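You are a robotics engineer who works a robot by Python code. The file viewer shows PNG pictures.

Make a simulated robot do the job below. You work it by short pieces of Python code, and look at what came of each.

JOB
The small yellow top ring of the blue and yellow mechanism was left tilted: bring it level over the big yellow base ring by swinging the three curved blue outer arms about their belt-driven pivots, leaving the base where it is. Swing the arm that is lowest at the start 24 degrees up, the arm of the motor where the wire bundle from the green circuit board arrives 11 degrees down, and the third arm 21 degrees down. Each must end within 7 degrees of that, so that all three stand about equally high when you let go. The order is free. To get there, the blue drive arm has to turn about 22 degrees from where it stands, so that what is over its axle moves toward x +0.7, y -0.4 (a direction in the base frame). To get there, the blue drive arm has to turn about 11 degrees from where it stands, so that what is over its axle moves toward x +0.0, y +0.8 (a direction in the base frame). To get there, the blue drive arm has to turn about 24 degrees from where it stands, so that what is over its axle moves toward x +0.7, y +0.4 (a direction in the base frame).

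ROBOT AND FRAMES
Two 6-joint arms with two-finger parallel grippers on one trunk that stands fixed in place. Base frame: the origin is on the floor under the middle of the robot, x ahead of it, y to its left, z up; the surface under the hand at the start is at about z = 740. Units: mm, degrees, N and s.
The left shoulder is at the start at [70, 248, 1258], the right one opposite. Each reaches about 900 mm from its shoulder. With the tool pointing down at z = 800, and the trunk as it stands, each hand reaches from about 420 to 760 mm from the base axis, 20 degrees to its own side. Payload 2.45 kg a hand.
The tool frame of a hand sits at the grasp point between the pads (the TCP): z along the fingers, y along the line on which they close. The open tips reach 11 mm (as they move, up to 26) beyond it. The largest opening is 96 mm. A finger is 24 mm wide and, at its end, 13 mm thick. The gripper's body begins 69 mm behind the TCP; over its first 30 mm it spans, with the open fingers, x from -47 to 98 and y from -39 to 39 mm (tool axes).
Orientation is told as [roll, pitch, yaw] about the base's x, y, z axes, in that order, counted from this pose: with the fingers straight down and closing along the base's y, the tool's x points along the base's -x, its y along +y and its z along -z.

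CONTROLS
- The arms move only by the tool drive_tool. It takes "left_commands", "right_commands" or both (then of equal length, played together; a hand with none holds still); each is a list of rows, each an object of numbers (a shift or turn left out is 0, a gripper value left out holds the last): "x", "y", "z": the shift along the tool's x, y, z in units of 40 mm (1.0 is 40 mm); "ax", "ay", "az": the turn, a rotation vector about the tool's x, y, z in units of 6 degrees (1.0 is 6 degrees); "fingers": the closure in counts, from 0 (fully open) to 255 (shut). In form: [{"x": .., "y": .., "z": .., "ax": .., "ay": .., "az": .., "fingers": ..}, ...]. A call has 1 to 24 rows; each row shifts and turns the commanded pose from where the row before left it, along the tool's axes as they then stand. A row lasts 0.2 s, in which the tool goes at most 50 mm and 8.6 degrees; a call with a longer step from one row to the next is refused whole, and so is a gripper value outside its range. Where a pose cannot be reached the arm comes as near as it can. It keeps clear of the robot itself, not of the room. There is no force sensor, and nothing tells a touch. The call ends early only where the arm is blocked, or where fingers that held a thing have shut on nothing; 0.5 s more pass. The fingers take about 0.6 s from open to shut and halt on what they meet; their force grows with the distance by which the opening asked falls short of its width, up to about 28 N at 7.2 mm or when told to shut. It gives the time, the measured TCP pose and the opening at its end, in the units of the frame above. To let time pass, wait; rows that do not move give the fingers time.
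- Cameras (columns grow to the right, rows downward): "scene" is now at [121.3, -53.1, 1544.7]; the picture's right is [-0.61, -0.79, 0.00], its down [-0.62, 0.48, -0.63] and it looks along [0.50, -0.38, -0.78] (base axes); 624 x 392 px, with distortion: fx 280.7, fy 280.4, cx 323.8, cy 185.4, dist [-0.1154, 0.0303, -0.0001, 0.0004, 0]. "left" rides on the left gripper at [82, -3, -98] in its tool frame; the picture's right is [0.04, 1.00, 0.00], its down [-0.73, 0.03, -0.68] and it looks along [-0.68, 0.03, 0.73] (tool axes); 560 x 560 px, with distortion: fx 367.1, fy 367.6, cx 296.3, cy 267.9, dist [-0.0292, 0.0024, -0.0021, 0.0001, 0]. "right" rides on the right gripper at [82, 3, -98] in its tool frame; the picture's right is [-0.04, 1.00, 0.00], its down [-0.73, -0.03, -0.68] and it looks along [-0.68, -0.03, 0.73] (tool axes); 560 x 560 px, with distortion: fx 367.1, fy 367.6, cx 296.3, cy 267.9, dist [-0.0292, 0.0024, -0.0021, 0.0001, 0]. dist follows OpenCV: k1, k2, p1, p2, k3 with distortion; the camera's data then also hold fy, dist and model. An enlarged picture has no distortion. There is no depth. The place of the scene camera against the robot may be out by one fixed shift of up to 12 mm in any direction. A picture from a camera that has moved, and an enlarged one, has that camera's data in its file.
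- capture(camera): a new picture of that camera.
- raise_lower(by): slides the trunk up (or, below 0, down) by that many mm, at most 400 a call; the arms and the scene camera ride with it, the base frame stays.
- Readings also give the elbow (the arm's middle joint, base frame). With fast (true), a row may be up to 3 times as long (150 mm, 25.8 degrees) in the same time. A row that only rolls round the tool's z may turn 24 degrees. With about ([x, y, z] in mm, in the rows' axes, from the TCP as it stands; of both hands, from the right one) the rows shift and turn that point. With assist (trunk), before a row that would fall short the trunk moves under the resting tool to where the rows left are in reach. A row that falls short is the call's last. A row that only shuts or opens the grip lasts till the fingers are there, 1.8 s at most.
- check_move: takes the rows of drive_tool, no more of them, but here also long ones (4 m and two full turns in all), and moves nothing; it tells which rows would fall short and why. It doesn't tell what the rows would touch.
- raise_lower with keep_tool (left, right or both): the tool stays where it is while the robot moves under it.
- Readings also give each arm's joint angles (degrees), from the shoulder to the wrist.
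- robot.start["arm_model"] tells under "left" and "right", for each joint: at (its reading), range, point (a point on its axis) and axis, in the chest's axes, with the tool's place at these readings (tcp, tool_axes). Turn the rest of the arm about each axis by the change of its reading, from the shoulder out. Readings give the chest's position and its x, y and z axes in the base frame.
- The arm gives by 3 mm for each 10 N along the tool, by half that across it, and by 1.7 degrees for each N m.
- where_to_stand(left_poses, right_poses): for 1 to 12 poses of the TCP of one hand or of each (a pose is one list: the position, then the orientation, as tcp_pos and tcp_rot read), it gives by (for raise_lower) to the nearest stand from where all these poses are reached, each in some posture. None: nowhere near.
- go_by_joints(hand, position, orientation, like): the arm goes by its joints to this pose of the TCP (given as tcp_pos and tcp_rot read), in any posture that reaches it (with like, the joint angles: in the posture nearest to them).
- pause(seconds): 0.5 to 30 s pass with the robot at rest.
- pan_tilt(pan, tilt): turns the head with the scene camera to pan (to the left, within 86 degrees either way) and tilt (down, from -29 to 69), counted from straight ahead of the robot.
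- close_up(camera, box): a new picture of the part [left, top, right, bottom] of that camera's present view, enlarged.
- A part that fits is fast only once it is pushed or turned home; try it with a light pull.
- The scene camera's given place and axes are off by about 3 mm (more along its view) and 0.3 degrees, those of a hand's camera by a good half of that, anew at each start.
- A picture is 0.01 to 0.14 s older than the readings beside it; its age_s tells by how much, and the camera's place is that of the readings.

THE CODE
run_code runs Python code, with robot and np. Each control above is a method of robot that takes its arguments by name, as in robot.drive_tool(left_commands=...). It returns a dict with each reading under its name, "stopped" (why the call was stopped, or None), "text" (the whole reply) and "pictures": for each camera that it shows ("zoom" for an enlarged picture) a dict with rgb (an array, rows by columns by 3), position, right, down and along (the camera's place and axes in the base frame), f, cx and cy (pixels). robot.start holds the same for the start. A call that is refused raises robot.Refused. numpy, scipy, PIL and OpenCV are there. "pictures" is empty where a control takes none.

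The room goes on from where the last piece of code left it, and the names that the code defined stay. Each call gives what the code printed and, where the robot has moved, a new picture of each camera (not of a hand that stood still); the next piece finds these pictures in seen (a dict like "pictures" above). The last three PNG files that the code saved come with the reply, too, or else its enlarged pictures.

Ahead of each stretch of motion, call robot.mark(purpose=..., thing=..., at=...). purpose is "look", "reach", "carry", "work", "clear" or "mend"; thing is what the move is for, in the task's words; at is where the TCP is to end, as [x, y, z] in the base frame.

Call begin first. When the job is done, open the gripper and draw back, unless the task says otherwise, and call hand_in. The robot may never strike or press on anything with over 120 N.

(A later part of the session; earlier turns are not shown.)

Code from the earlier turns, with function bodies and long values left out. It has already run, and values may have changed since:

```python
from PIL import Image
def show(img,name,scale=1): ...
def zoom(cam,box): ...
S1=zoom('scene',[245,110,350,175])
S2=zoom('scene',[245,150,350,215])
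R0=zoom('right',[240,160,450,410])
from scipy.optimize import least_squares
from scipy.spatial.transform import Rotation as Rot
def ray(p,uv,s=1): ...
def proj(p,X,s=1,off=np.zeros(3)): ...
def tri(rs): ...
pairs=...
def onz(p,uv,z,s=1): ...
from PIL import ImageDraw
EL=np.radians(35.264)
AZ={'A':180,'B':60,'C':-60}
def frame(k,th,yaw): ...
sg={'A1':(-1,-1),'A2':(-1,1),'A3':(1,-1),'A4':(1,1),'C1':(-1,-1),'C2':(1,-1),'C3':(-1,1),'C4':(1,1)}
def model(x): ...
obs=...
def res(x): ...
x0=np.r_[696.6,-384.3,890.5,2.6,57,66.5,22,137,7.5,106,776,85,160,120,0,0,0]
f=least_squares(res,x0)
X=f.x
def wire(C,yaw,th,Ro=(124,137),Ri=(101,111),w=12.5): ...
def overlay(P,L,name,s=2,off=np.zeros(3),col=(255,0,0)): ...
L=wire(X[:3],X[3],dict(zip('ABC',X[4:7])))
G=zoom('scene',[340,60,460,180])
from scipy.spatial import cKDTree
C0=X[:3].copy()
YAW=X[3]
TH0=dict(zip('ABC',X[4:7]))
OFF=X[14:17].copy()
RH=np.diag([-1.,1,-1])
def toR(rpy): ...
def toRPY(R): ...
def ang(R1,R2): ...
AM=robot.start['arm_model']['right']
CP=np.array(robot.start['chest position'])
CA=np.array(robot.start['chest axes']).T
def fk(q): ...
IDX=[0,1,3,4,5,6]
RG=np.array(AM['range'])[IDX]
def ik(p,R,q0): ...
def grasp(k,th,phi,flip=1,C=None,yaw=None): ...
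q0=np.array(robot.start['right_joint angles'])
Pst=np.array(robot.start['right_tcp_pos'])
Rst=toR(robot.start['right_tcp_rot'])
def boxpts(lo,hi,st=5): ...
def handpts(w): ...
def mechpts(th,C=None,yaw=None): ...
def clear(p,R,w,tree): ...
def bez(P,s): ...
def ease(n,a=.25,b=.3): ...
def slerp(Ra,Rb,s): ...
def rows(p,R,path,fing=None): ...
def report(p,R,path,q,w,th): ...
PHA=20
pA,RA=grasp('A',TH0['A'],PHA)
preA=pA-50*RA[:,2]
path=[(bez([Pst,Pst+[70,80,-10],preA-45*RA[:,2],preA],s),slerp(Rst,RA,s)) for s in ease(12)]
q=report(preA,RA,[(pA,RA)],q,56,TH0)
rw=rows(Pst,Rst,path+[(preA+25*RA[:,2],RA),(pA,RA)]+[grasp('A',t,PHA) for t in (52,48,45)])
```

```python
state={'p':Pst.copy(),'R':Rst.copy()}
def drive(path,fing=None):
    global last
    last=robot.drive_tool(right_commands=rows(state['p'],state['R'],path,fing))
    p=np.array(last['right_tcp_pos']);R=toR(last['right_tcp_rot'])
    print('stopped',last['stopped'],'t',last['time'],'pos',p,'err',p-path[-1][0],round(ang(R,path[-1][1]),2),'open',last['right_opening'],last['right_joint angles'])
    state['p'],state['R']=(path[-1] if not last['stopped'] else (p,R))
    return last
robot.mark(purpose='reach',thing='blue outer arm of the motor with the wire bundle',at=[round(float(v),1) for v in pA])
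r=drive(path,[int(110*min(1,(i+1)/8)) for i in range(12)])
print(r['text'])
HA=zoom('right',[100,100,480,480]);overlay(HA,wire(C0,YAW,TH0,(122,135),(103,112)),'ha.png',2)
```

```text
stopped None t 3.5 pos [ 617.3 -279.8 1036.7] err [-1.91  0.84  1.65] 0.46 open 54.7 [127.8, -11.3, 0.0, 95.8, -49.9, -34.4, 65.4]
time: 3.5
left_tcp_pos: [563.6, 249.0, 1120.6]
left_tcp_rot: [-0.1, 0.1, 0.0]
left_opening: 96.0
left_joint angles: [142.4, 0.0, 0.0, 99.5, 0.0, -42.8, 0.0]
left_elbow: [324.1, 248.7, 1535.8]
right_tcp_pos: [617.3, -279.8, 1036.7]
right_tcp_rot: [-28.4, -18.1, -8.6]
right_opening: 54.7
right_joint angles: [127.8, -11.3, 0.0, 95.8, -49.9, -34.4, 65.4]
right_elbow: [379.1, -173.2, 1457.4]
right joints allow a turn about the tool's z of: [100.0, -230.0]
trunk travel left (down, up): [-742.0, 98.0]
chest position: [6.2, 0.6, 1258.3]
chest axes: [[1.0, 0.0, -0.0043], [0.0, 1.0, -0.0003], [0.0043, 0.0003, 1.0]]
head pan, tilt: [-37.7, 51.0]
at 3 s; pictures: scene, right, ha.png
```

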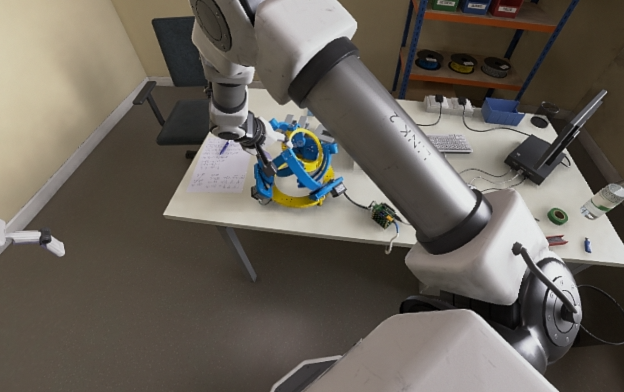

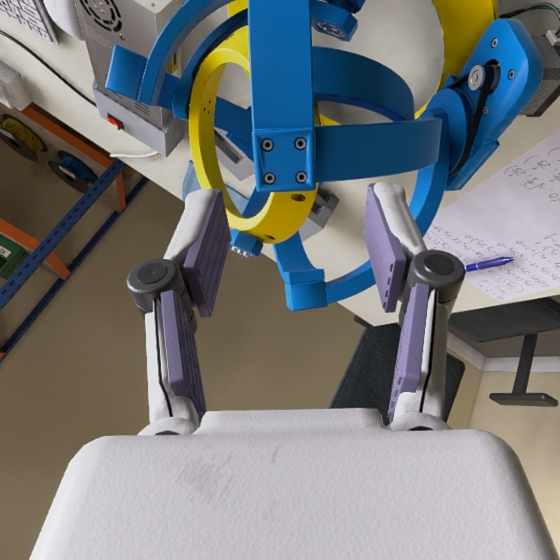

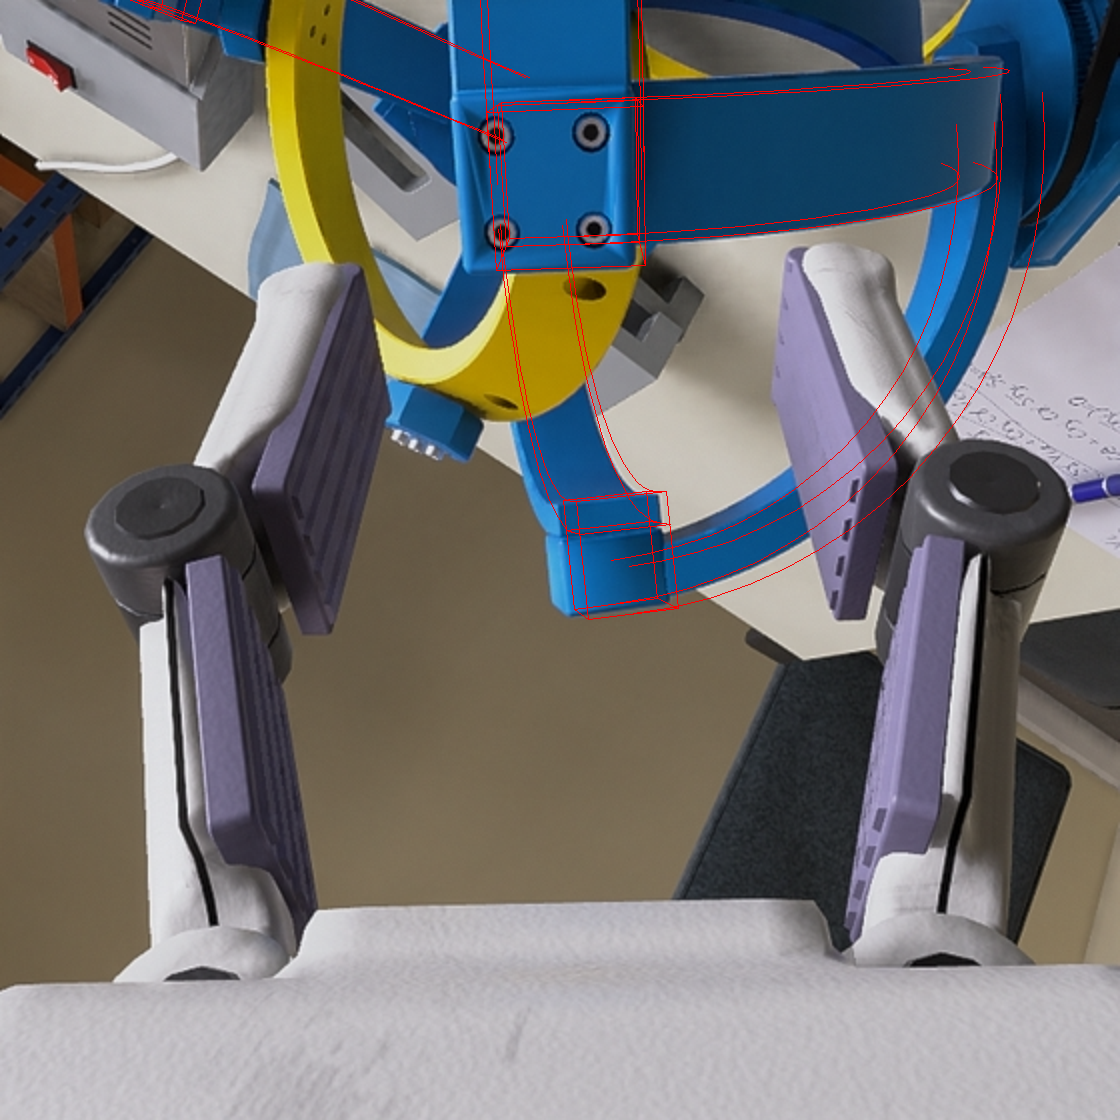

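```python
pm=np.array(r['right_tcp_pos']);Rm=toR(r['right_tcp_rot'])
print('cam in tool',Rm.T@(HA['position']-pm),HA['f'],HA['cx'],HA['cy'])
scr={'A3':(495,134),'A4':(591,132),'A1':(502,232),'A2':(594,229)}
M=model(X)
for n,uv in scr.items():
    o,d=ray(HA,uv,2);v=M[n]-o;print(n,proj(HA,M[n],2),uv,'shift(tool)',Rm.T@(o+d*(v@d)-M[n]),np.linalg.norm(v))
def ony(P,uv,y,s=2):
    o,d=ray(P,uv,s);o=Rm.T@(o-pm);d=Rm.T@d;return o+d*(y-o[1])/d[1]
def onx(P,uv,x,s=2):
    o,d=ray(P,uv,s);o=Rm.T@(o-pm);d=Rm.T@d;return o+d*(x-o[0])/d[0]
for uv in ((361,266),(789,250),(283,480),(866,465)): print(uv,onx(HA,uv,12))
for uv in ((390,410),(773,385),(333,630),(836,617)): print(uv,onx(HA,uv,-12))
HAfull=seen['right']
overlay(HAfull,wire(C0,YAW,TH0,(122,135),(103,112)),'ha.png',2)
SA=zoom('scene',[225,105,345,185]);
L=wire(C0,YAW,TH0,(122,135),(103,112))
for s in (1,-1): L.append(pm+np.array([[12,s*27.3,-20],[12,s*27.3,22],[-12,s*27.3,22],[-12,s*27.3,-20]])@Rm.T)
overlay(SA,L,'sa.png',2,OFF);print(SA['position'],SA['along'])
```

```text
cam in tool [ 82.2    5.28 -97.5 ] 530.2 289.4 245.7
A3 [[519.15 143.84]] (495, 134) shift(tool) [ 1.65 -3.75  0.35] 179.7126278735823
A4 [[613.52 140.31]] (591, 132) shift(tool) [ 1.29 -3.56  0.55] 179.3983642063961
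A1 [[524.45 239.51]] (502, 232) shift(tool) [ 1.34 -3.64  0.36] 181.52641248056165
A2 [[615.69 236.25]] (594, 229) shift(tool) [ 1.15 -3.55  0.61] 181.21529430697916
(361, 266) [ 12.   -25.79  22.95]
(789, 250) [12.   29.27 23.18]
(283, 480) [ 12.   -27.39 -18.26]
(866, 465) [ 12.    30.82 -18.6 ]
(390, 410) [-12.   -25.96  23.42]
(773, 385) [-12.    29.68  26.48]
(333, 630) [-12.   -27.19 -17.72]
(836, 617) [-12.    30.99 -17.72]
[ 122.9  -50.7 1544.7] [ 0.49 -0.39 -0.78]
at 3 s; pictures: ha.png, sa.png
```

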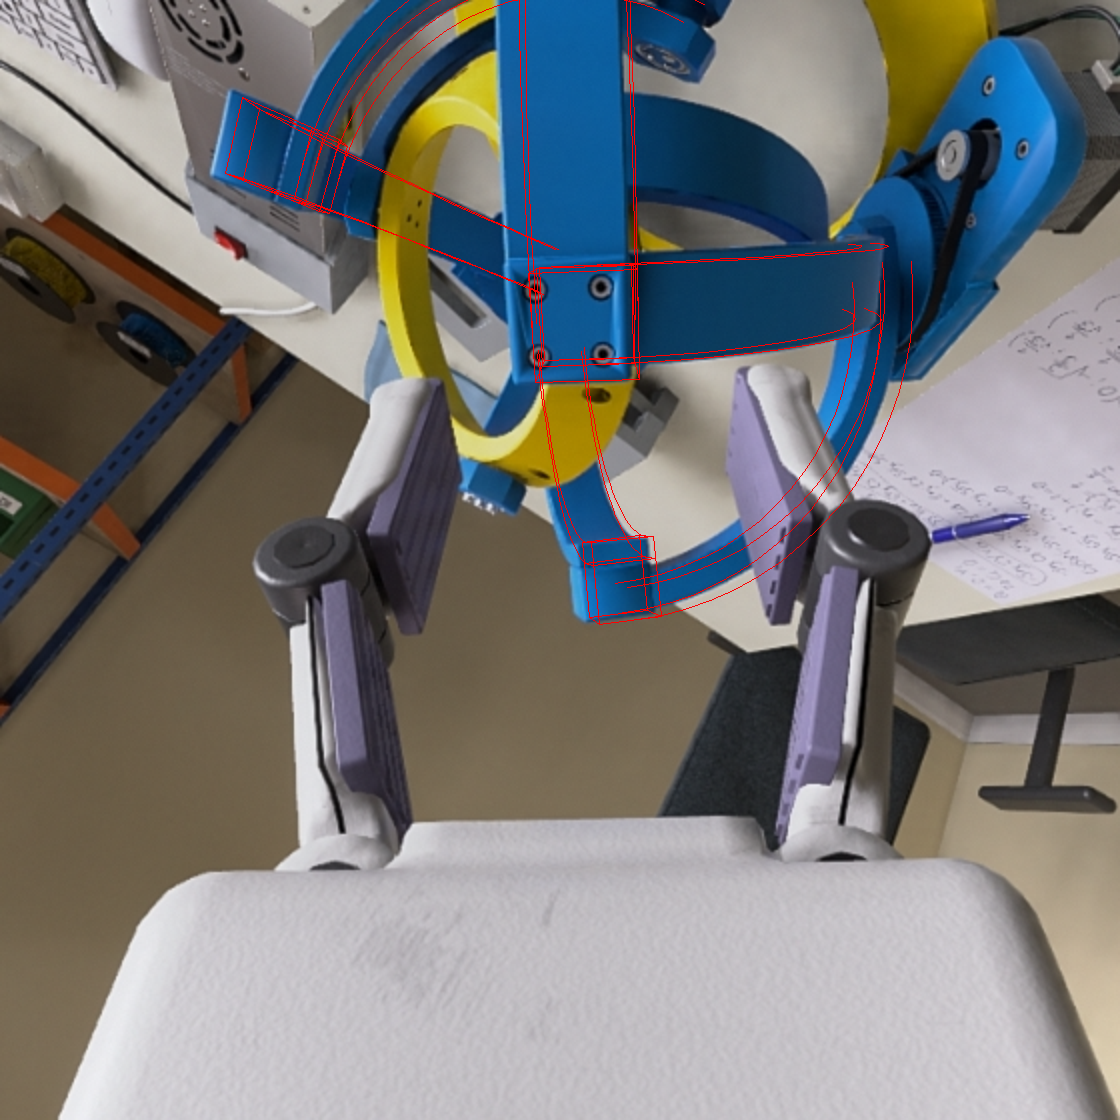

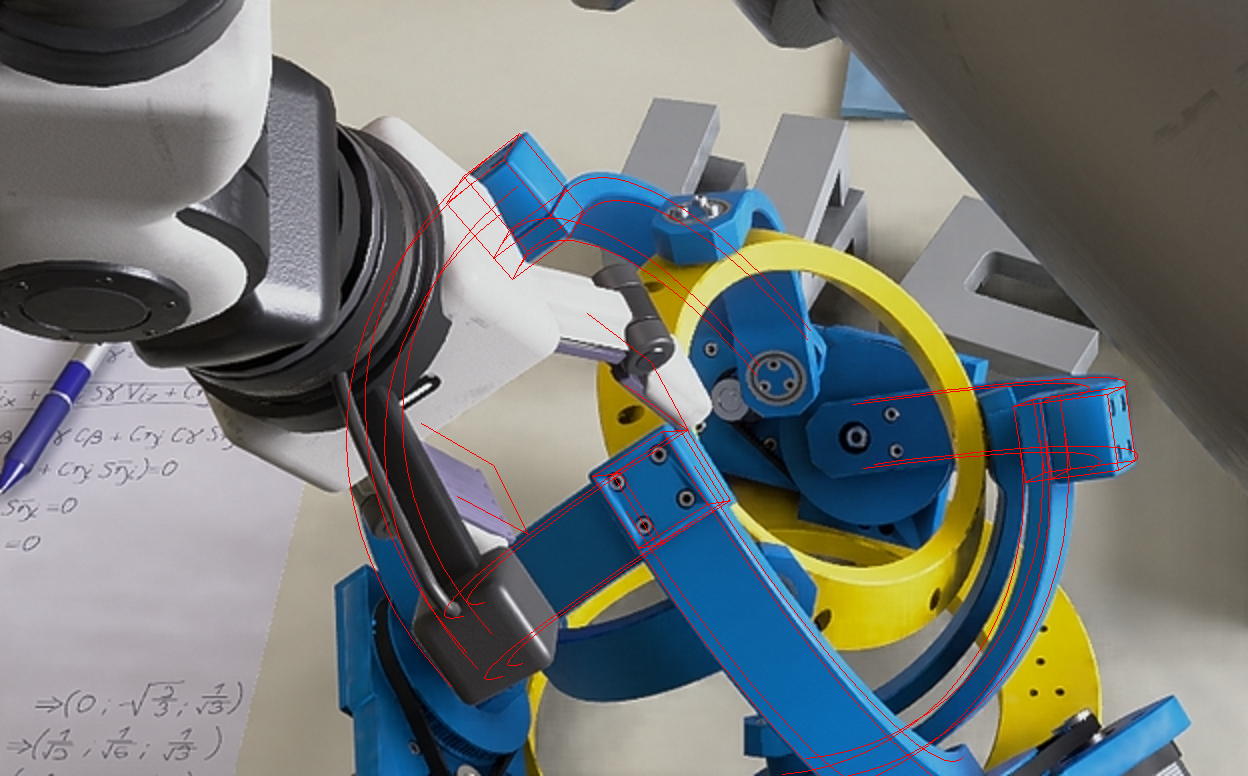

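```python
obs2=[(n,P,uv,s,'s0' if sc else 'r0') for n,P,uv,s,sc in obs]
obs2+=[(n,HA,uv,2,'r1') for n,uv in scr.items()]+[('g3',HA,(322,25),2,'r1'),('elC',HAfull,(663,57),2,'r1')]
obs2+=[('f0',HAfull,(950,155),2,'r1'),('f0',S2,(277,432),2,'s0'),('f0',R0,(905,485),2,'r0'),('f1',HAfull,(988,85),2,'r1'),('f1',S2,(289,517),2,'s0'),('f2',HAfull,(1022,149),2,'r1'),('f2',S2,(208,470),2,'s0')]
TR={'r0':Rst,'r1':Rm}
def vcorr(x,v):
    if v=='s0': return x[14:17],x[17:20]
    i={'r0':26,'r1':32}[v]
    return TR[v]@x[20:23]+x[i:i+3],TR[v]@x[23:26]+x[i+3:i+6]
def res2(x):
    M=model(x);M.update({f'f{i}':x[38+3*i:41+3*i] for i in range(3)});out=[]
    for n,P,uv,s,v in obs2:
        o,d=ray(P,uv,s);dp,dr=vcorr(x,v);o=o+dp;d=Rot.from_rotvec(np.radians(dr)).apply(d)
        out+=list(np.cross(M[n]-o,d)/0.4)
    return np.r_[out,x[14:17]/7,x[17:20]/.3,(x[20:23]-[0,-1.75,0])/[1,.3,1],x[23:26]/.2,x[26:29]/.7,x[29:32]/.15,x[32:35]/.7,x[35:38]/.15]
f2=least_squares(res2,np.r_[X,np.zeros(21),[700,-270,830]*3]);X2=f2.x
print(X2[:14]);print(X2[14:38].reshape(-1,3));print(np.sqrt((f2.fun**2).mean()),np.abs(f2.fun).max())
C1=X2[:3];a,rr,t=frame('A',X2[4],X2[3])
print('block in tool',Rm.T@(C1+125*rr-pm),' old',Rm.T@(C0+125*frame('A',TH0['A'],YAW)[1]-pm))
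```

```text
[ 641.25 -342.53  941.04   11.34   51.25   65.16   18.42  110.44    5.96   90.98  850.77   80.19  140.77  129.1 ]
[[ 15.09 -29.58 -90.2 ]
 [ -3.15  -0.8    4.87]
 [ -3.34  -1.59   8.04]
 [ -2.11   2.85  -2.81]
 [  0.75   9.73  -0.42]
 [ -1.6   -4.05   4.12]
 [ -0.9   -9.44   1.32]
 [  4.7    3.11  -3.8 ]]
8.514013095584794 33.65153234072132
block in tool [49.22 -3.21  2.65]  old [-2.18  0.08 72.16]
at 3 s; pictures: none, as the robot has not moved
```

```python
for n in ('g3','h3','k3','elC','elB','elA','inC'): print(n,proj(HAfull,M[n],2),proj(HA,M[n],2))
for i in range(3): print(tri([ray(P,uv,s) for n,P,uv,s,v in obs2 if n==f'f{i}']))
print(onz(HA,(322,25),775,2))
```

```text
g3 [[502.35  33.46]] [[ 446.74 -240.26]]
h3 [[897.57 -54.59]] [[1027.7  -375.38]]
k3 [[746.03 298.61]] [[800.79 148.41]]
elC [[674.75  64.38]] [[ 698.3  -194.26]]
elB [[565.39 340.63]] [[539.24 209.57]]
elA [[801.24 278.7 ]] [[881.21 119.2 ]]
inC [[551.78 272.39]] [[519.46 110.67]]
(array([ 691.16, -262.88,  820.98]), [np.float64(2.150368156400587), np.float64(2.3536808726834026), np.float64(0.6536320861606549)])
(array([ 675.95, -254.82,  804.76]), [np.float64(2.2610032750871163), np.float64(2.2610032750873357)])
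(array([ 688.7 , -239.85,  823.91]), [np.float64(2.29791128484185), np.float64(2.2979112848417906)])
[ 747.26 -604.8   775.  ]
at 3 s; pictures: none, as the robot has not moved
```

```python
obs2=[o for o in obs2 if not(o[0]=='g3' and o[4]=='r1')]
f2=least_squares(res2,np.r_[X,np.zeros(21),[700,-270,830]*3]);X2=f2.x
print(X2[:14]);print(X2[14:38].reshape(-1,3));print(np.sqrt((f2.fun**2).mean()),np.abs(f2.fun).max())
C1=X2[:3];a,rr,t=frame('A',X2[4],X2[3])
print('block in tool',Rm.T@(C1+125*rr-pm),' old',Rm.T@(C0+125*frame('A',TH0['A'],YAW)[1]-pm))
print('block in commanded tool',RA.T@(C1+125*rr-preA),' old',RA.T@(C0+125*frame('A',TH0['A'],YAW)[1]-preA), 'view corr in tool',Rm.T@X2[32:35])
```

```text
[ 691.6  -385.59  897.34    2.75   55.74   66.76   20.69  132.47    7.51  104.86  781.5    84.31  165.55  118.53]
[[ 5.61 -1.21 -7.92]
 [-0.28  0.11 -0.17]
 [ 0.18 -1.74 -0.2 ]
 [-0.11 -0.05 -0.05]
 [-0.13 -0.03  0.15]
 [ 0.02  0.04 -0.04]
 [ 0.07  0.04 -0.07]
 [ 0.01 -0.03  0.1 ]]
0.3487221849190916 1.1319371889369476
block in tool [ 0.97 -4.5  67.86]  old [-2.18  0.08 72.16]
block in commanded tool [ 2.24 -4.62 65.7 ]  old [-0.9   0.   69.96] view corr in tool [-0.04  0.09  0.05]
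at 3 s; pictures: none, as the robot has not moved
```

```python
C0=X2[:3].copy();YAW=X2[3];TH0=dict(zip('ABC',X2[4:7]));OFF=X2[14:17]
state['p'],state['R']=pm,Rm
pA,RA=grasp('A',TH0['A'],PHA);pA=pA+1*RA[:,2]
path=[(bez([pm,pA-25*RA[:,2],pA],s),slerp(Rm,RA,s)) for s in ease(5,.3,.5)]
r=drive(path)
def W(th): return wire(C0,YAW,th,(120,133),(101,110.5),15)
H=zoom('right',[150,120,450,420]);overlay(H,W(TH0),'ha.png',2)
```

```text
stopped None t 4.8 pos [ 622.7 -309.3  995.3] err [-1.43 -1.14 -1.88] 0.25 open 54.7 [121.9, -7.0, 0.0, 93.4, -59.5, -34.3, 72.1]
at 5 s; pictures: scene, right, ha.png
```

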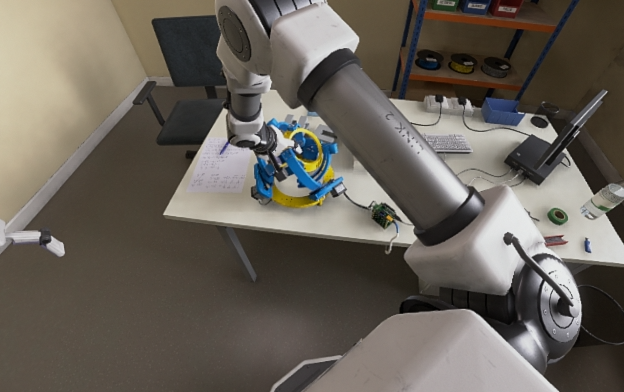

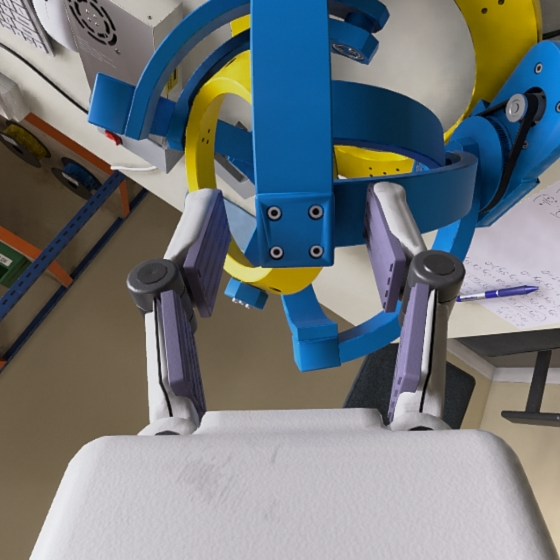

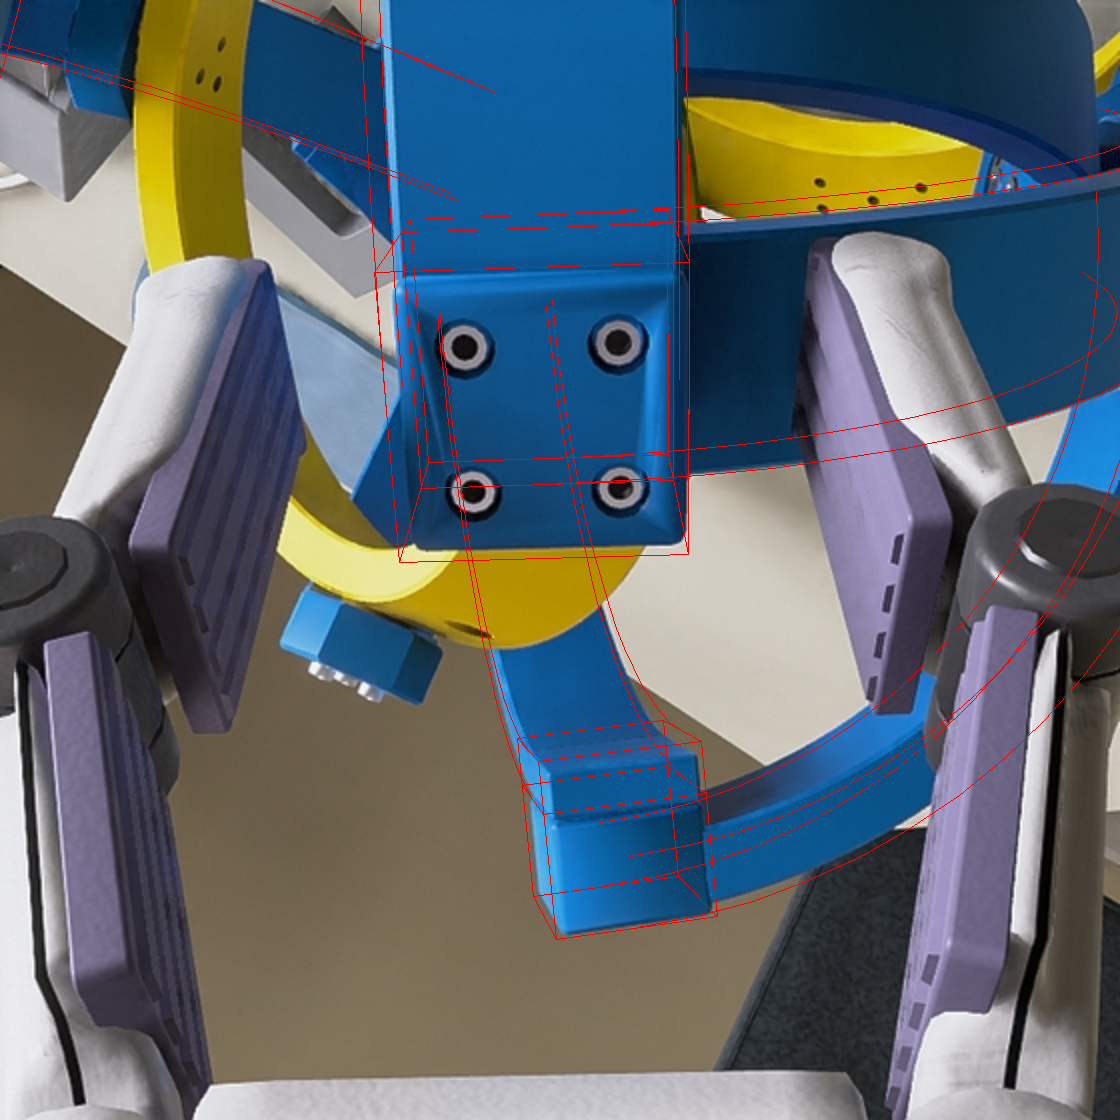

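```python
CAMT=np.array([82,3.5,-98.])
def blockintool(P,uvs,r,s=2):
    # uvs: screws (a+,t-),(a+,t+),(a-,t-),(a-,t+); returns centre of the screws in the tool frame
    Rm=toR(r['right_tcp_rot']);return [Rm.T@ray(P,uv,s)[1] for uv in uvs]
ds=blockintool(H,[(464,347),(618,342),(473,491),(620,487)],r)
a,rr,t=frame('A',TH0['A'],YAW);at,rt,tt=RA.T@a,RA.T@rr,RA.T@t
c,e=tri([(CAMT-7.5*(sa*at+st*tt),d) for (sa,st),d in zip(((1,-1),(1,1),(-1,-1),(-1,1)),ds)])
print('screw centre in tool',c,np.round(e,2),'expected',RA.T@(C0+132.5*rr-pA))
low=min(132.5+(np.array([x,0,25.5])-c)@rt for x in (-12,12));print('lowest tip corner radius',low)
if low>112.5 and abs(c[1])<2:
    r=drive([(pA,RA)],[255])
    H=zoom('right',[150,120,450,420]);overlay(H,W(TH0),'ha.png',2)
```

```text
screw centre in tool [ 0.   -0.06  9.94] [0.03 0.04 0.04 0.06] expected [ 1.67 -0.   11.92]
lowest tip corner radius 113.77313362571353
stopped None t 5.7 pos [ 622.6 -308.9  995.6] err [-1.53 -0.74 -1.58] 0.44 open 28.2 [121.9, -7.1, 0.0, 93.5, -59.7, -34.3, 72.4]
at 6 s; pictures: scene, right, ha.png
```

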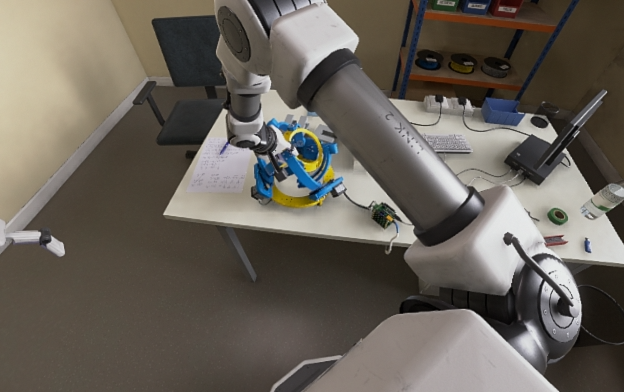

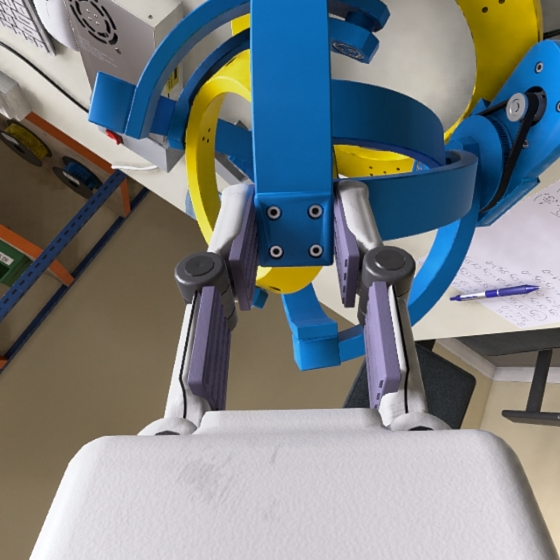

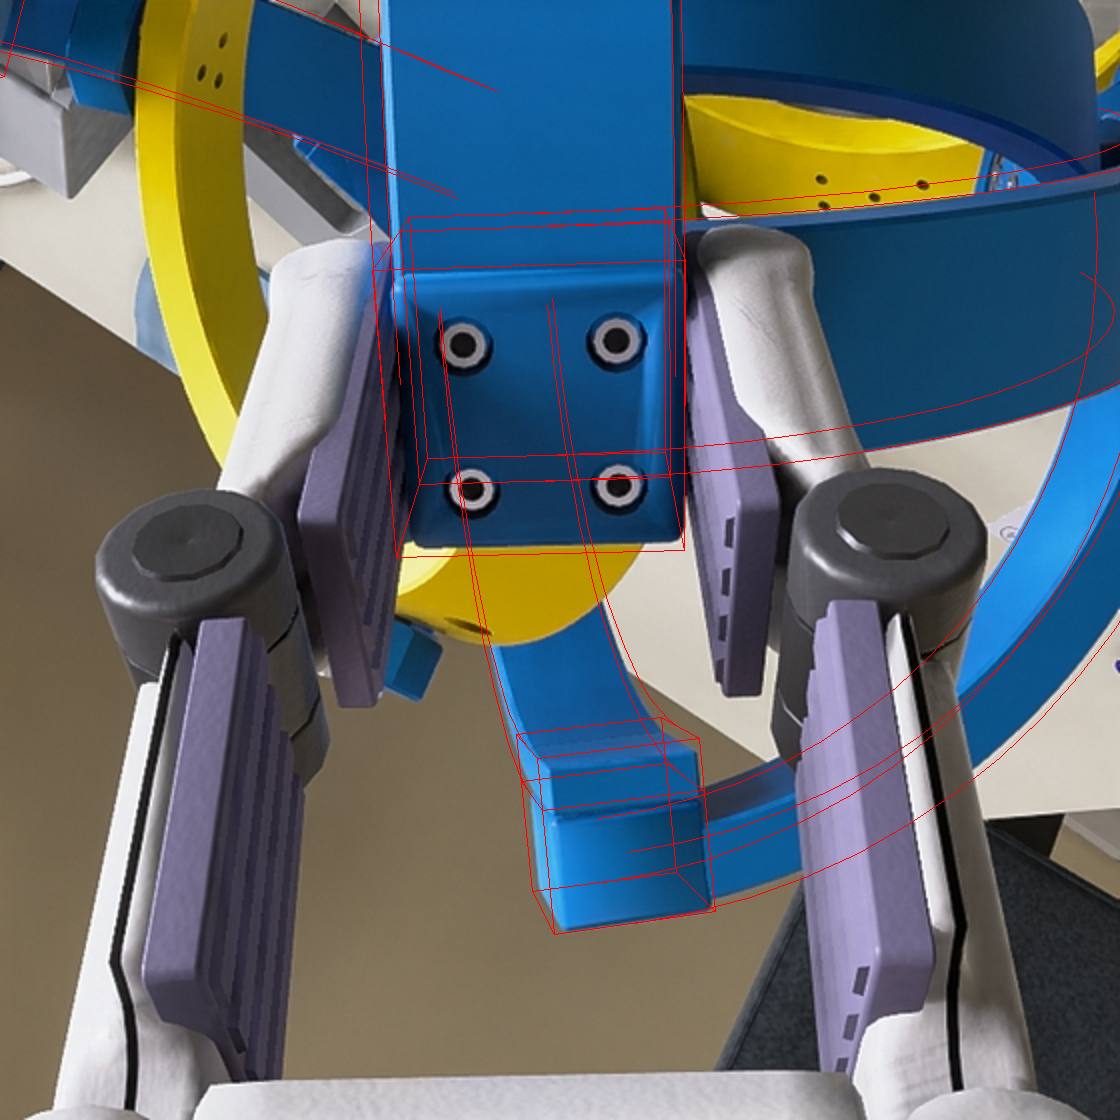

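```python
def sync(r): state['p'],state['R']=np.array(r['right_tcp_pos']),toR(r['right_tcp_rot'])
def swing(k,deg,n):
    a=frame(k,0,YAW)[0];out=[]
    for s in ease(n,.3,.3):
        Q=Rot.from_rotvec(a*np.radians(deg*s)).as_matrix();out.append((C0+Q@(state['p']-C0),Q@state['R']))
    return out
sync(r)
Sb=zoom('scene',[235,125,365,215])
path=swing('A',11,6)
robot.mark(purpose='work',thing='blue outer arm of the motor with the wire bundle: swing 11 degrees down',at=[round(float(v),1) for v in path[-1][0]])
r=drive(path)
TH=dict(TH0);TH['A']=TH0['A']-11
overlay(seen['right'] if 'right' not in r['pictures'] else r['pictures']['right'],W(TH),'ha.png',2) if 'right' in r['pictures'] else overlay(robot.capture(camera='right')['pictures']['right'],W(TH),'ha.png',2)
Sa=zoom('scene',[235,125,365,215]);show(np.vstack([Sb['rgb'],Sa['rgb']]),'sa.png',1.6)
```

```text
stopped None t 7.3 pos [ 631.8 -287.   982.1] err [0.17 0.41 0.72] 0.24 open 28.2 [115.4, -12.9, 0.0, 84.1, -55.6, -47.1, 76.4]
at 7 s; pictures: scene, right, ha.png, sa.png
```

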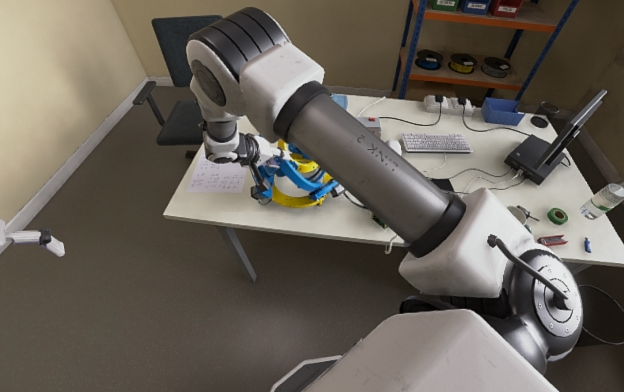

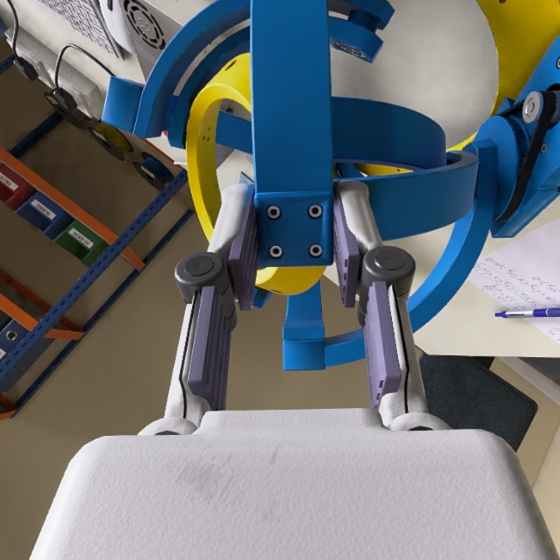

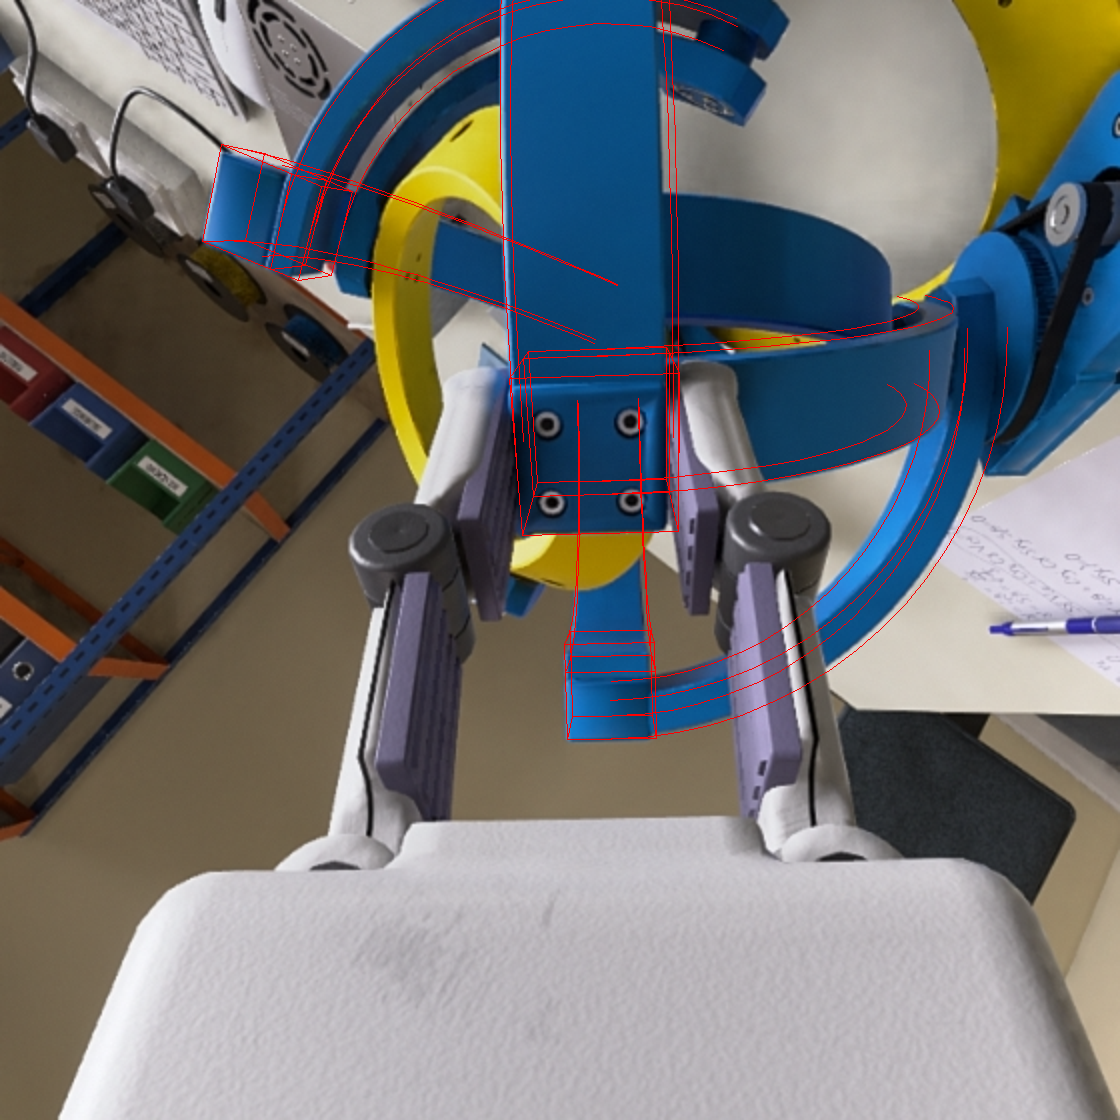

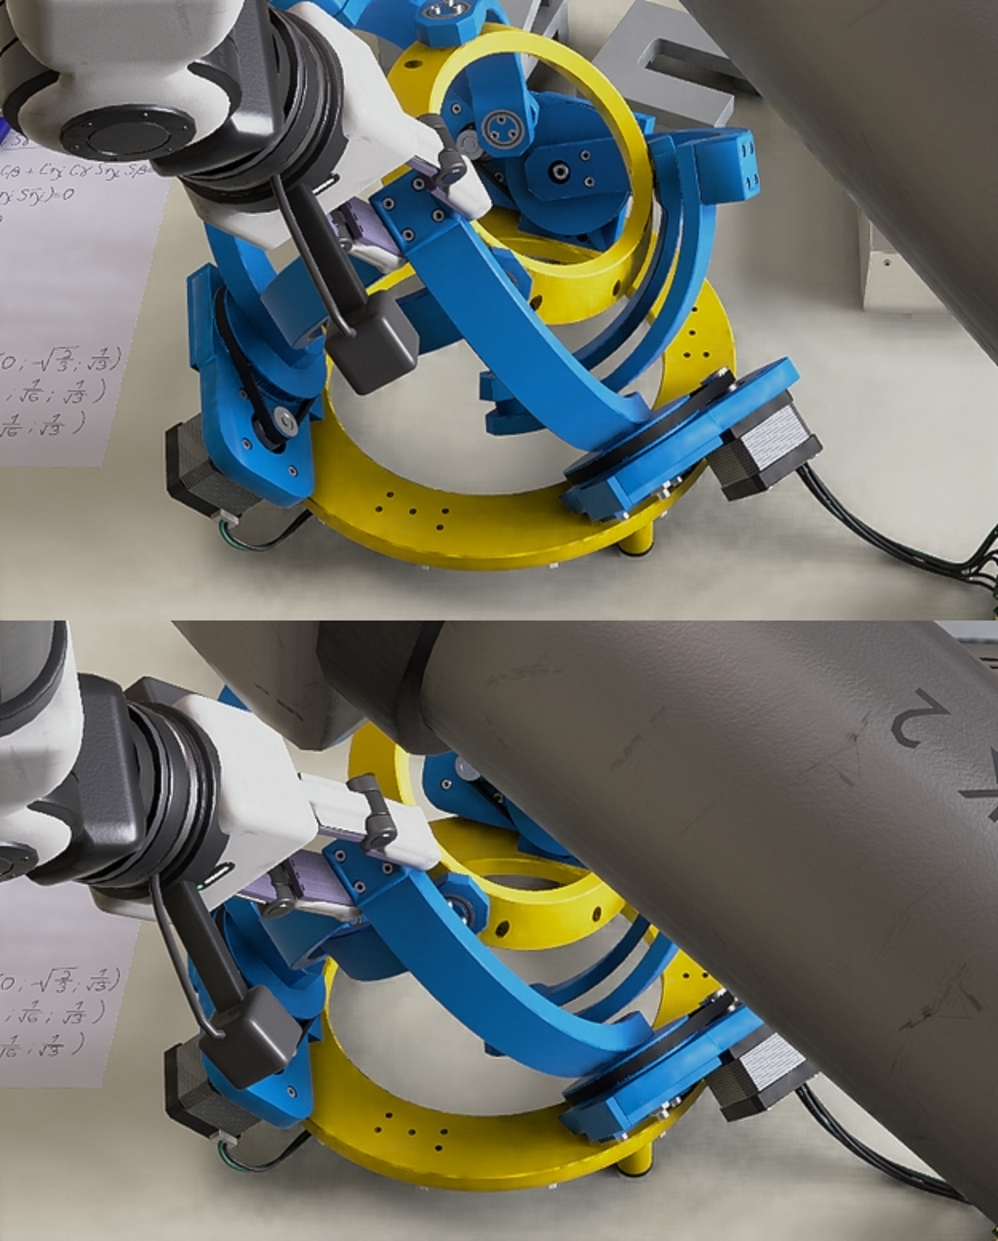

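```python
def mechpts(th,C=None,yaw=None):
    C=C0 if C is None else C; yaw=YAW if yaw is None else yaw
    P=[];ph=np.radians(np.linspace(0,97,60))[:,None]
    for k in 'ABC':
        if k in th:
            a,r,t=frame(k,th[k],yaw)
            for s in np.linspace(-14,14,7):
                for R in (120,126,132):P.append(C+R*(np.cos(ph[:56])*a+np.sin(ph[:56])*r)+s*t)
                P.append(C+111*(np.cos(ph)*r+np.sin(ph)*t)+s*a)
            P.append(C+boxpts([-14.2,101,-14.2],[14.2,133,14.2],3)@np.stack([a,r,t]))
        a,r,t=frame(k,0,yaw);P.append(C+boxpts([132,-100,-45],[163,50,50],8)@np.stack([a,r,t]))
    d=np.random.default_rng(0).normal(size=(12000,3));P.append(C+99*d/np.linalg.norm(d,axis=1)[:,None])
    return cKDTree(np.vstack(P))
sync(r);pc,Rc=state['p'],state['R'];qc=np.array(r['right_joint angles'])
def unit(v): v=np.array(v,float);return v/np.linalg.norm(v)
def mkR(z,x):
    z=unit(z);x=np.array(x,float);x=unit(x-z*(x@z));return np.stack([x,np.cross(z,x),z],1)
print(Rc.T)
RB=mkR([.42,-.36,-.83],[-1,0,0]);print(RB.T,ang(Rc,RB))
def pushpose(th,gap=0,Rcon=120,ac=-3):
    a,rr,t=frame('B',th,YAW);n=RB.T@t
    sup=np.array([-7,-8,22])+4*n
    return C0+Rcon*rr+ac*a-(14.2+gap)*t-RB@sup,RB
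for th in (TH0['B'],56,45):
    a,rr,t=frame('B',th,YAW);p,_=pushpose(th);q,e=ik(p,RB,qc)
    print(th,'n',RB.T@t,'tip centre (a,r,t)',np.stack([a,rr,t])@(p+26*RB[:,2]-C0),np.round(p),np.round(q[IDX]),round(e),np.round(clear(p,RB,0,mechpts({'A':TH['A'],'C':TH['C']}))))
preB=pushpose(TH0['B'],12)[0];tB=frame('B',TH0['B'],YAW)[2]
ss=ease(11,.25,.35)
pathB=[(bez([pc,pc-95*Rc[:,2],preB-45*tB+[0,0,45],preB],s),slerp(Rc,RB,np.clip((s-.12)/.8,0,1))) for s in ss]
ws=[55,55,55,55,40,20,0,0,0,0,0]
q=report(pc,Rc,pathB,qc,ws,TH)
print(robot.check_move(right_commands=rows(pc,Rc,pathB+[pushpose(t) for t in (66,60,55,50,45,43)]))['text'])
```

```text
[[-0.92  0.2  -0.34]
 [ 0.38  0.72 -0.58]
 [ 0.13 -0.66 -0.74]]
[[-0.91 -0.17 -0.39]
 [ 0.    0.92 -0.4 ]
 [ 0.42 -0.36 -0.83]] 30.21029498602642
66.75917187252199 n [-0.42 -0.44  0.79] tip centre (a,r,t) [  4.   111.69 -21.5 ] [ 733. -327. 1007.] [116.   1.  76. -59. -25.  46.] 0 [ 5. 41.]
56 n [-0.25 -0.43  0.87] tip centre (a,r,t) [  4.   111.22 -19.89] [ 750. -341. 1001.] [113.   2.  70. -55. -26.  39.] 0 [ 4. 28.]
45 n [-0.06 -0.4   0.91] tip centre (a,r,t) [  4.   111.06 -18.18] [ 765. -356.  991.] [110.   4.  64. -51. -27.  34.] 0 [ 2. 24.]
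0 [ 631. -283.  987.] 6mm 0.0deg [115. -13.  83. -54. -48.  75.] e=0 [13. 81.]
1 [ 631. -273. 1000.] 17mm 0.0deg [117. -15.  83. -52. -48.  73.] e=0 [15. 98.]
2 [ 634. -263. 1019.] 22mm 3.5deg [120. -16.  85. -50. -46.  70.] e=0 [ 31. 118.]
3 [ 644. -261. 1035.] 18mm 4.9deg [123. -15.  87. -51. -42.  67.] e=0 [ 41. 127.]
4 [ 658. -267. 1044.] 18mm 4.9deg [124. -13.  87. -53. -38.  63.] e=0 [ 43. 126.]
5 [ 675. -278. 1047.] 20mm 4.9deg [124. -10.  86. -55. -34.  59.] e=0 [ 47. 116.]
6 [ 692. -292. 1043.] 23mm 4.9deg [123.  -6.  85. -58. -30.  55.] e=0 [ 45. 100.]
7 [ 708. -305. 1033.] 22mm 4.5deg [121.  -3.  83. -60. -27.  52.] e=0 [30. 82.]
8 [ 718. -314. 1022.] 17mm 2.7deg [120.  -1.  81. -61. -24.  49.] e=0 [18. 65.]
9 [ 723. -318. 1014.] 11mm 0.0deg [118.  -1.  79. -61. -24.  49.] e=0 [11. 54.]
10 [ 725. -320. 1011.] 4mm 0.0deg [118.  -0.  78. -61. -24.  49.] e=0 [ 8. 51.]
every row is in reach
at 7 s; pictures: scene
```

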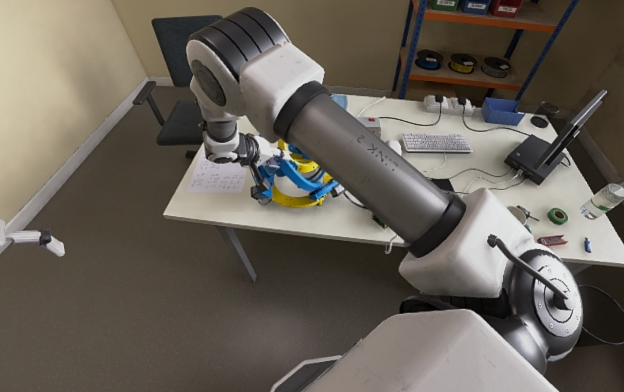

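```python
RC_=125
preB=pushpose(TH0['B'],12,RC_)[0]
pathB=[(bez([pc,pc-95*Rc[:,2],preB-45*tB+[0,0,40],preB],s),slerp(Rc,RB,np.clip((s-.12)/.8,0,1))) for s in ease(10,.25,.35)]
robot.mark(purpose='clear',thing='blue outer arm of the motor with the wire bundle',at=[round(float(v),1) for v in pc])
r=drive([(pc,Rc)],[120])
if r['right_opening']>45:
    robot.mark(purpose='reach',thing='third blue outer arm (the far, highest one)',at=[round(float(v),1) for v in preB])
    r=drive(pathB,[120,120,120,160,210,255,255,255,255,255])
    HB=zoom('right',[100,20,500,420]);overlay(HB,W(TH),'hb.png',2)
    Sb=zoom('scene',[235,100,365,215]);show(Sb['rgb'],'sb.png',2)
```

```text
stopped None t 8.1 pos [ 633.4 -286.9  982. ] err [ 1.6  0.1 -0.1] 0.44 open 50.6 [115.4, -13.2, 0.0, 84.2, -56.0, -47.2, 77.1]
stopped None t 10.4 pos [ 730.1 -316.9 1015.6] err [2.54 1.58 0.6 ] 0.23 open 0.1 [118.5, -0.8, 0.0, 78.8, -60.1, -24.8, 48.1]
at 10 s; pictures: scene, right, hb.png, sb.png
```

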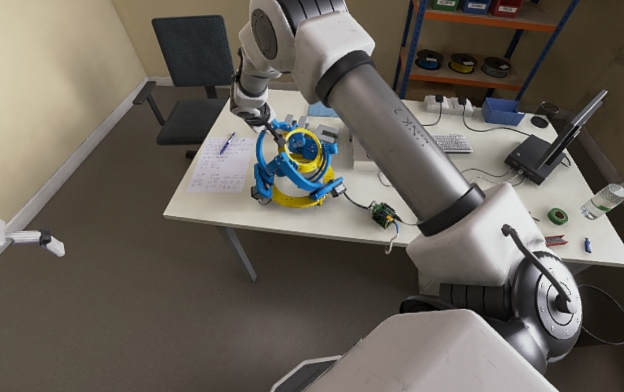

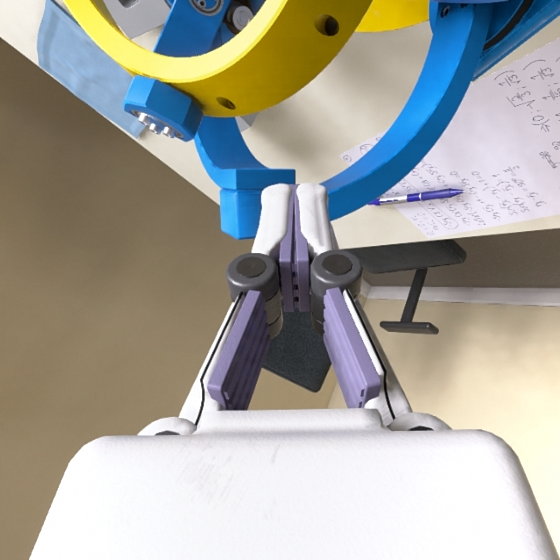

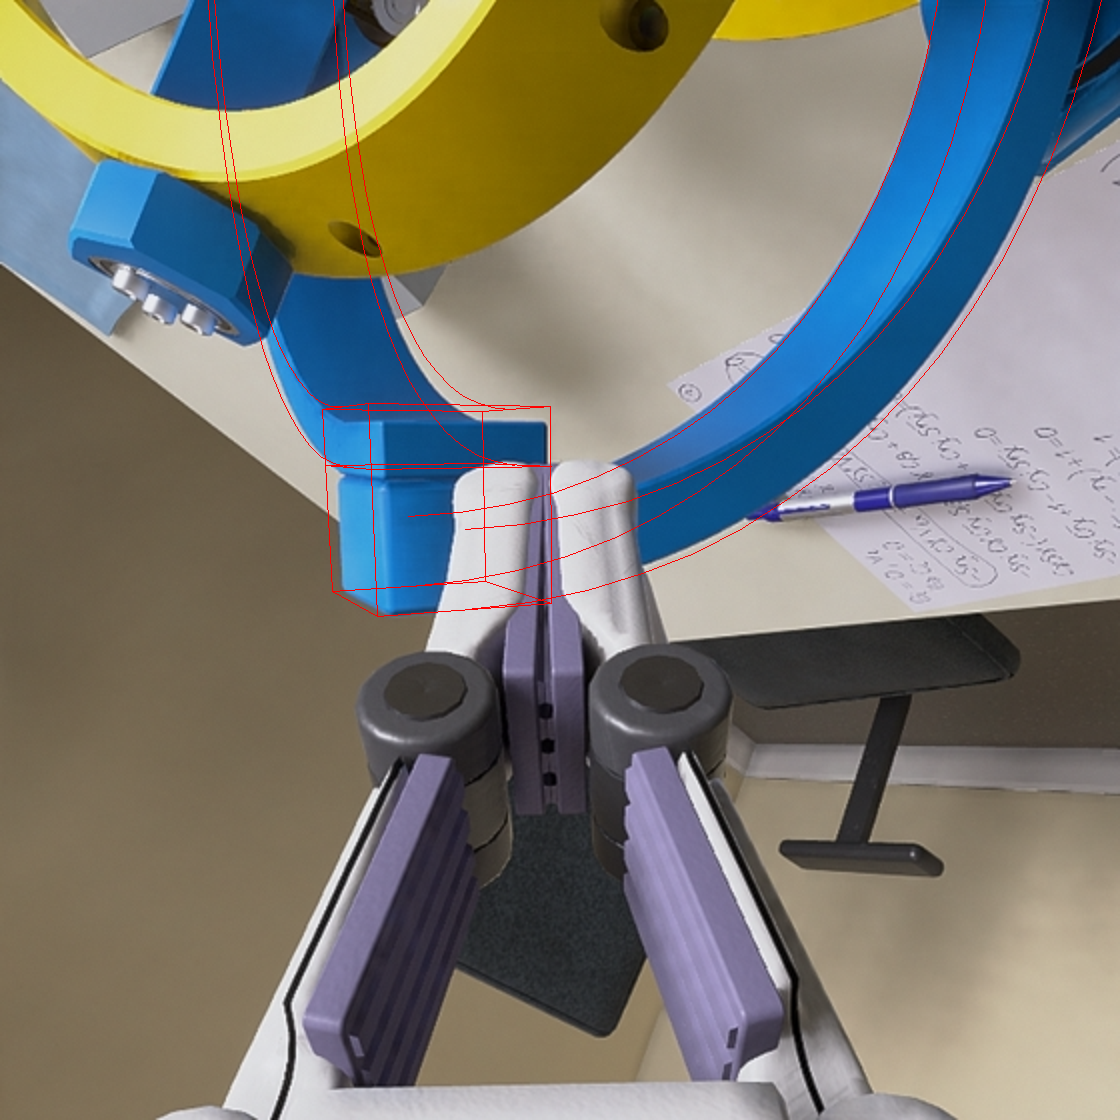

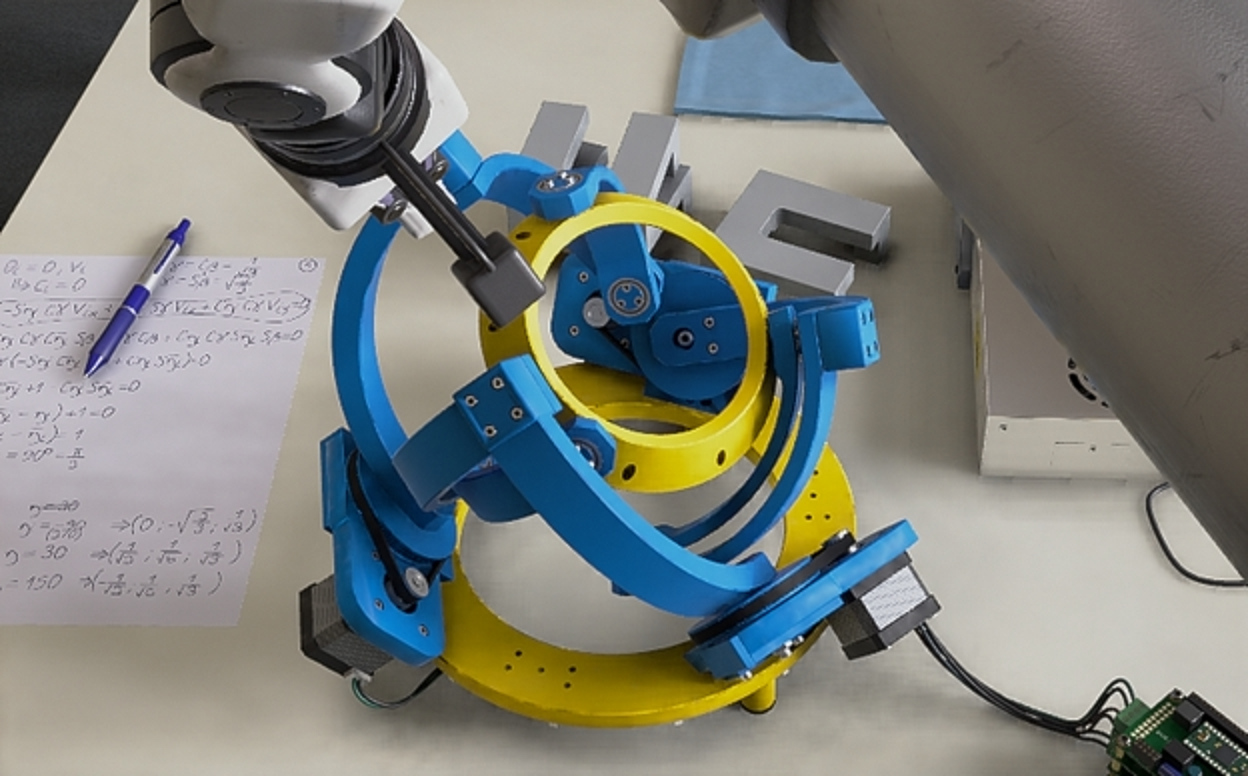

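```python
sync(r)
robot.mark(purpose='work',thing='third blue outer arm: swing 21 degrees down',at=[round(float(v),1) for v in pushpose(45.3,0,RC_)[0]])
th_s=TH0['B']+np.degrees(11/125);d0=state['p']-pushpose(th_s,0,RC_)[0];print(d0)
path=[(pushpose(th_s+(55-th_s)*s,0,RC_)[0]+d0*max(0,1-s/.25),RB) for s in ease(7,.2,.2)]
r=drive(path)
TH['B']=55
HB=zoom('right',[100,20,500,420]);overlay(HB,W(TH),'hb.png',2)
Sa=zoom('scene',[235,100,365,215]);show(Sa['rgb'],'sb.png',2)
```

```text
[3.   2.86 2.51]
stopped None t 12.3 pos [ 752.9 -342.8 1003.2] err [-2.28 -1.04 -0.42] 0.45 open 0.1 [114.3, 2.3, 0.0, 71.0, -55.4, -25.6, 40.0]
at 12 s; pictures: scene, right, hb.png, sb.png
```

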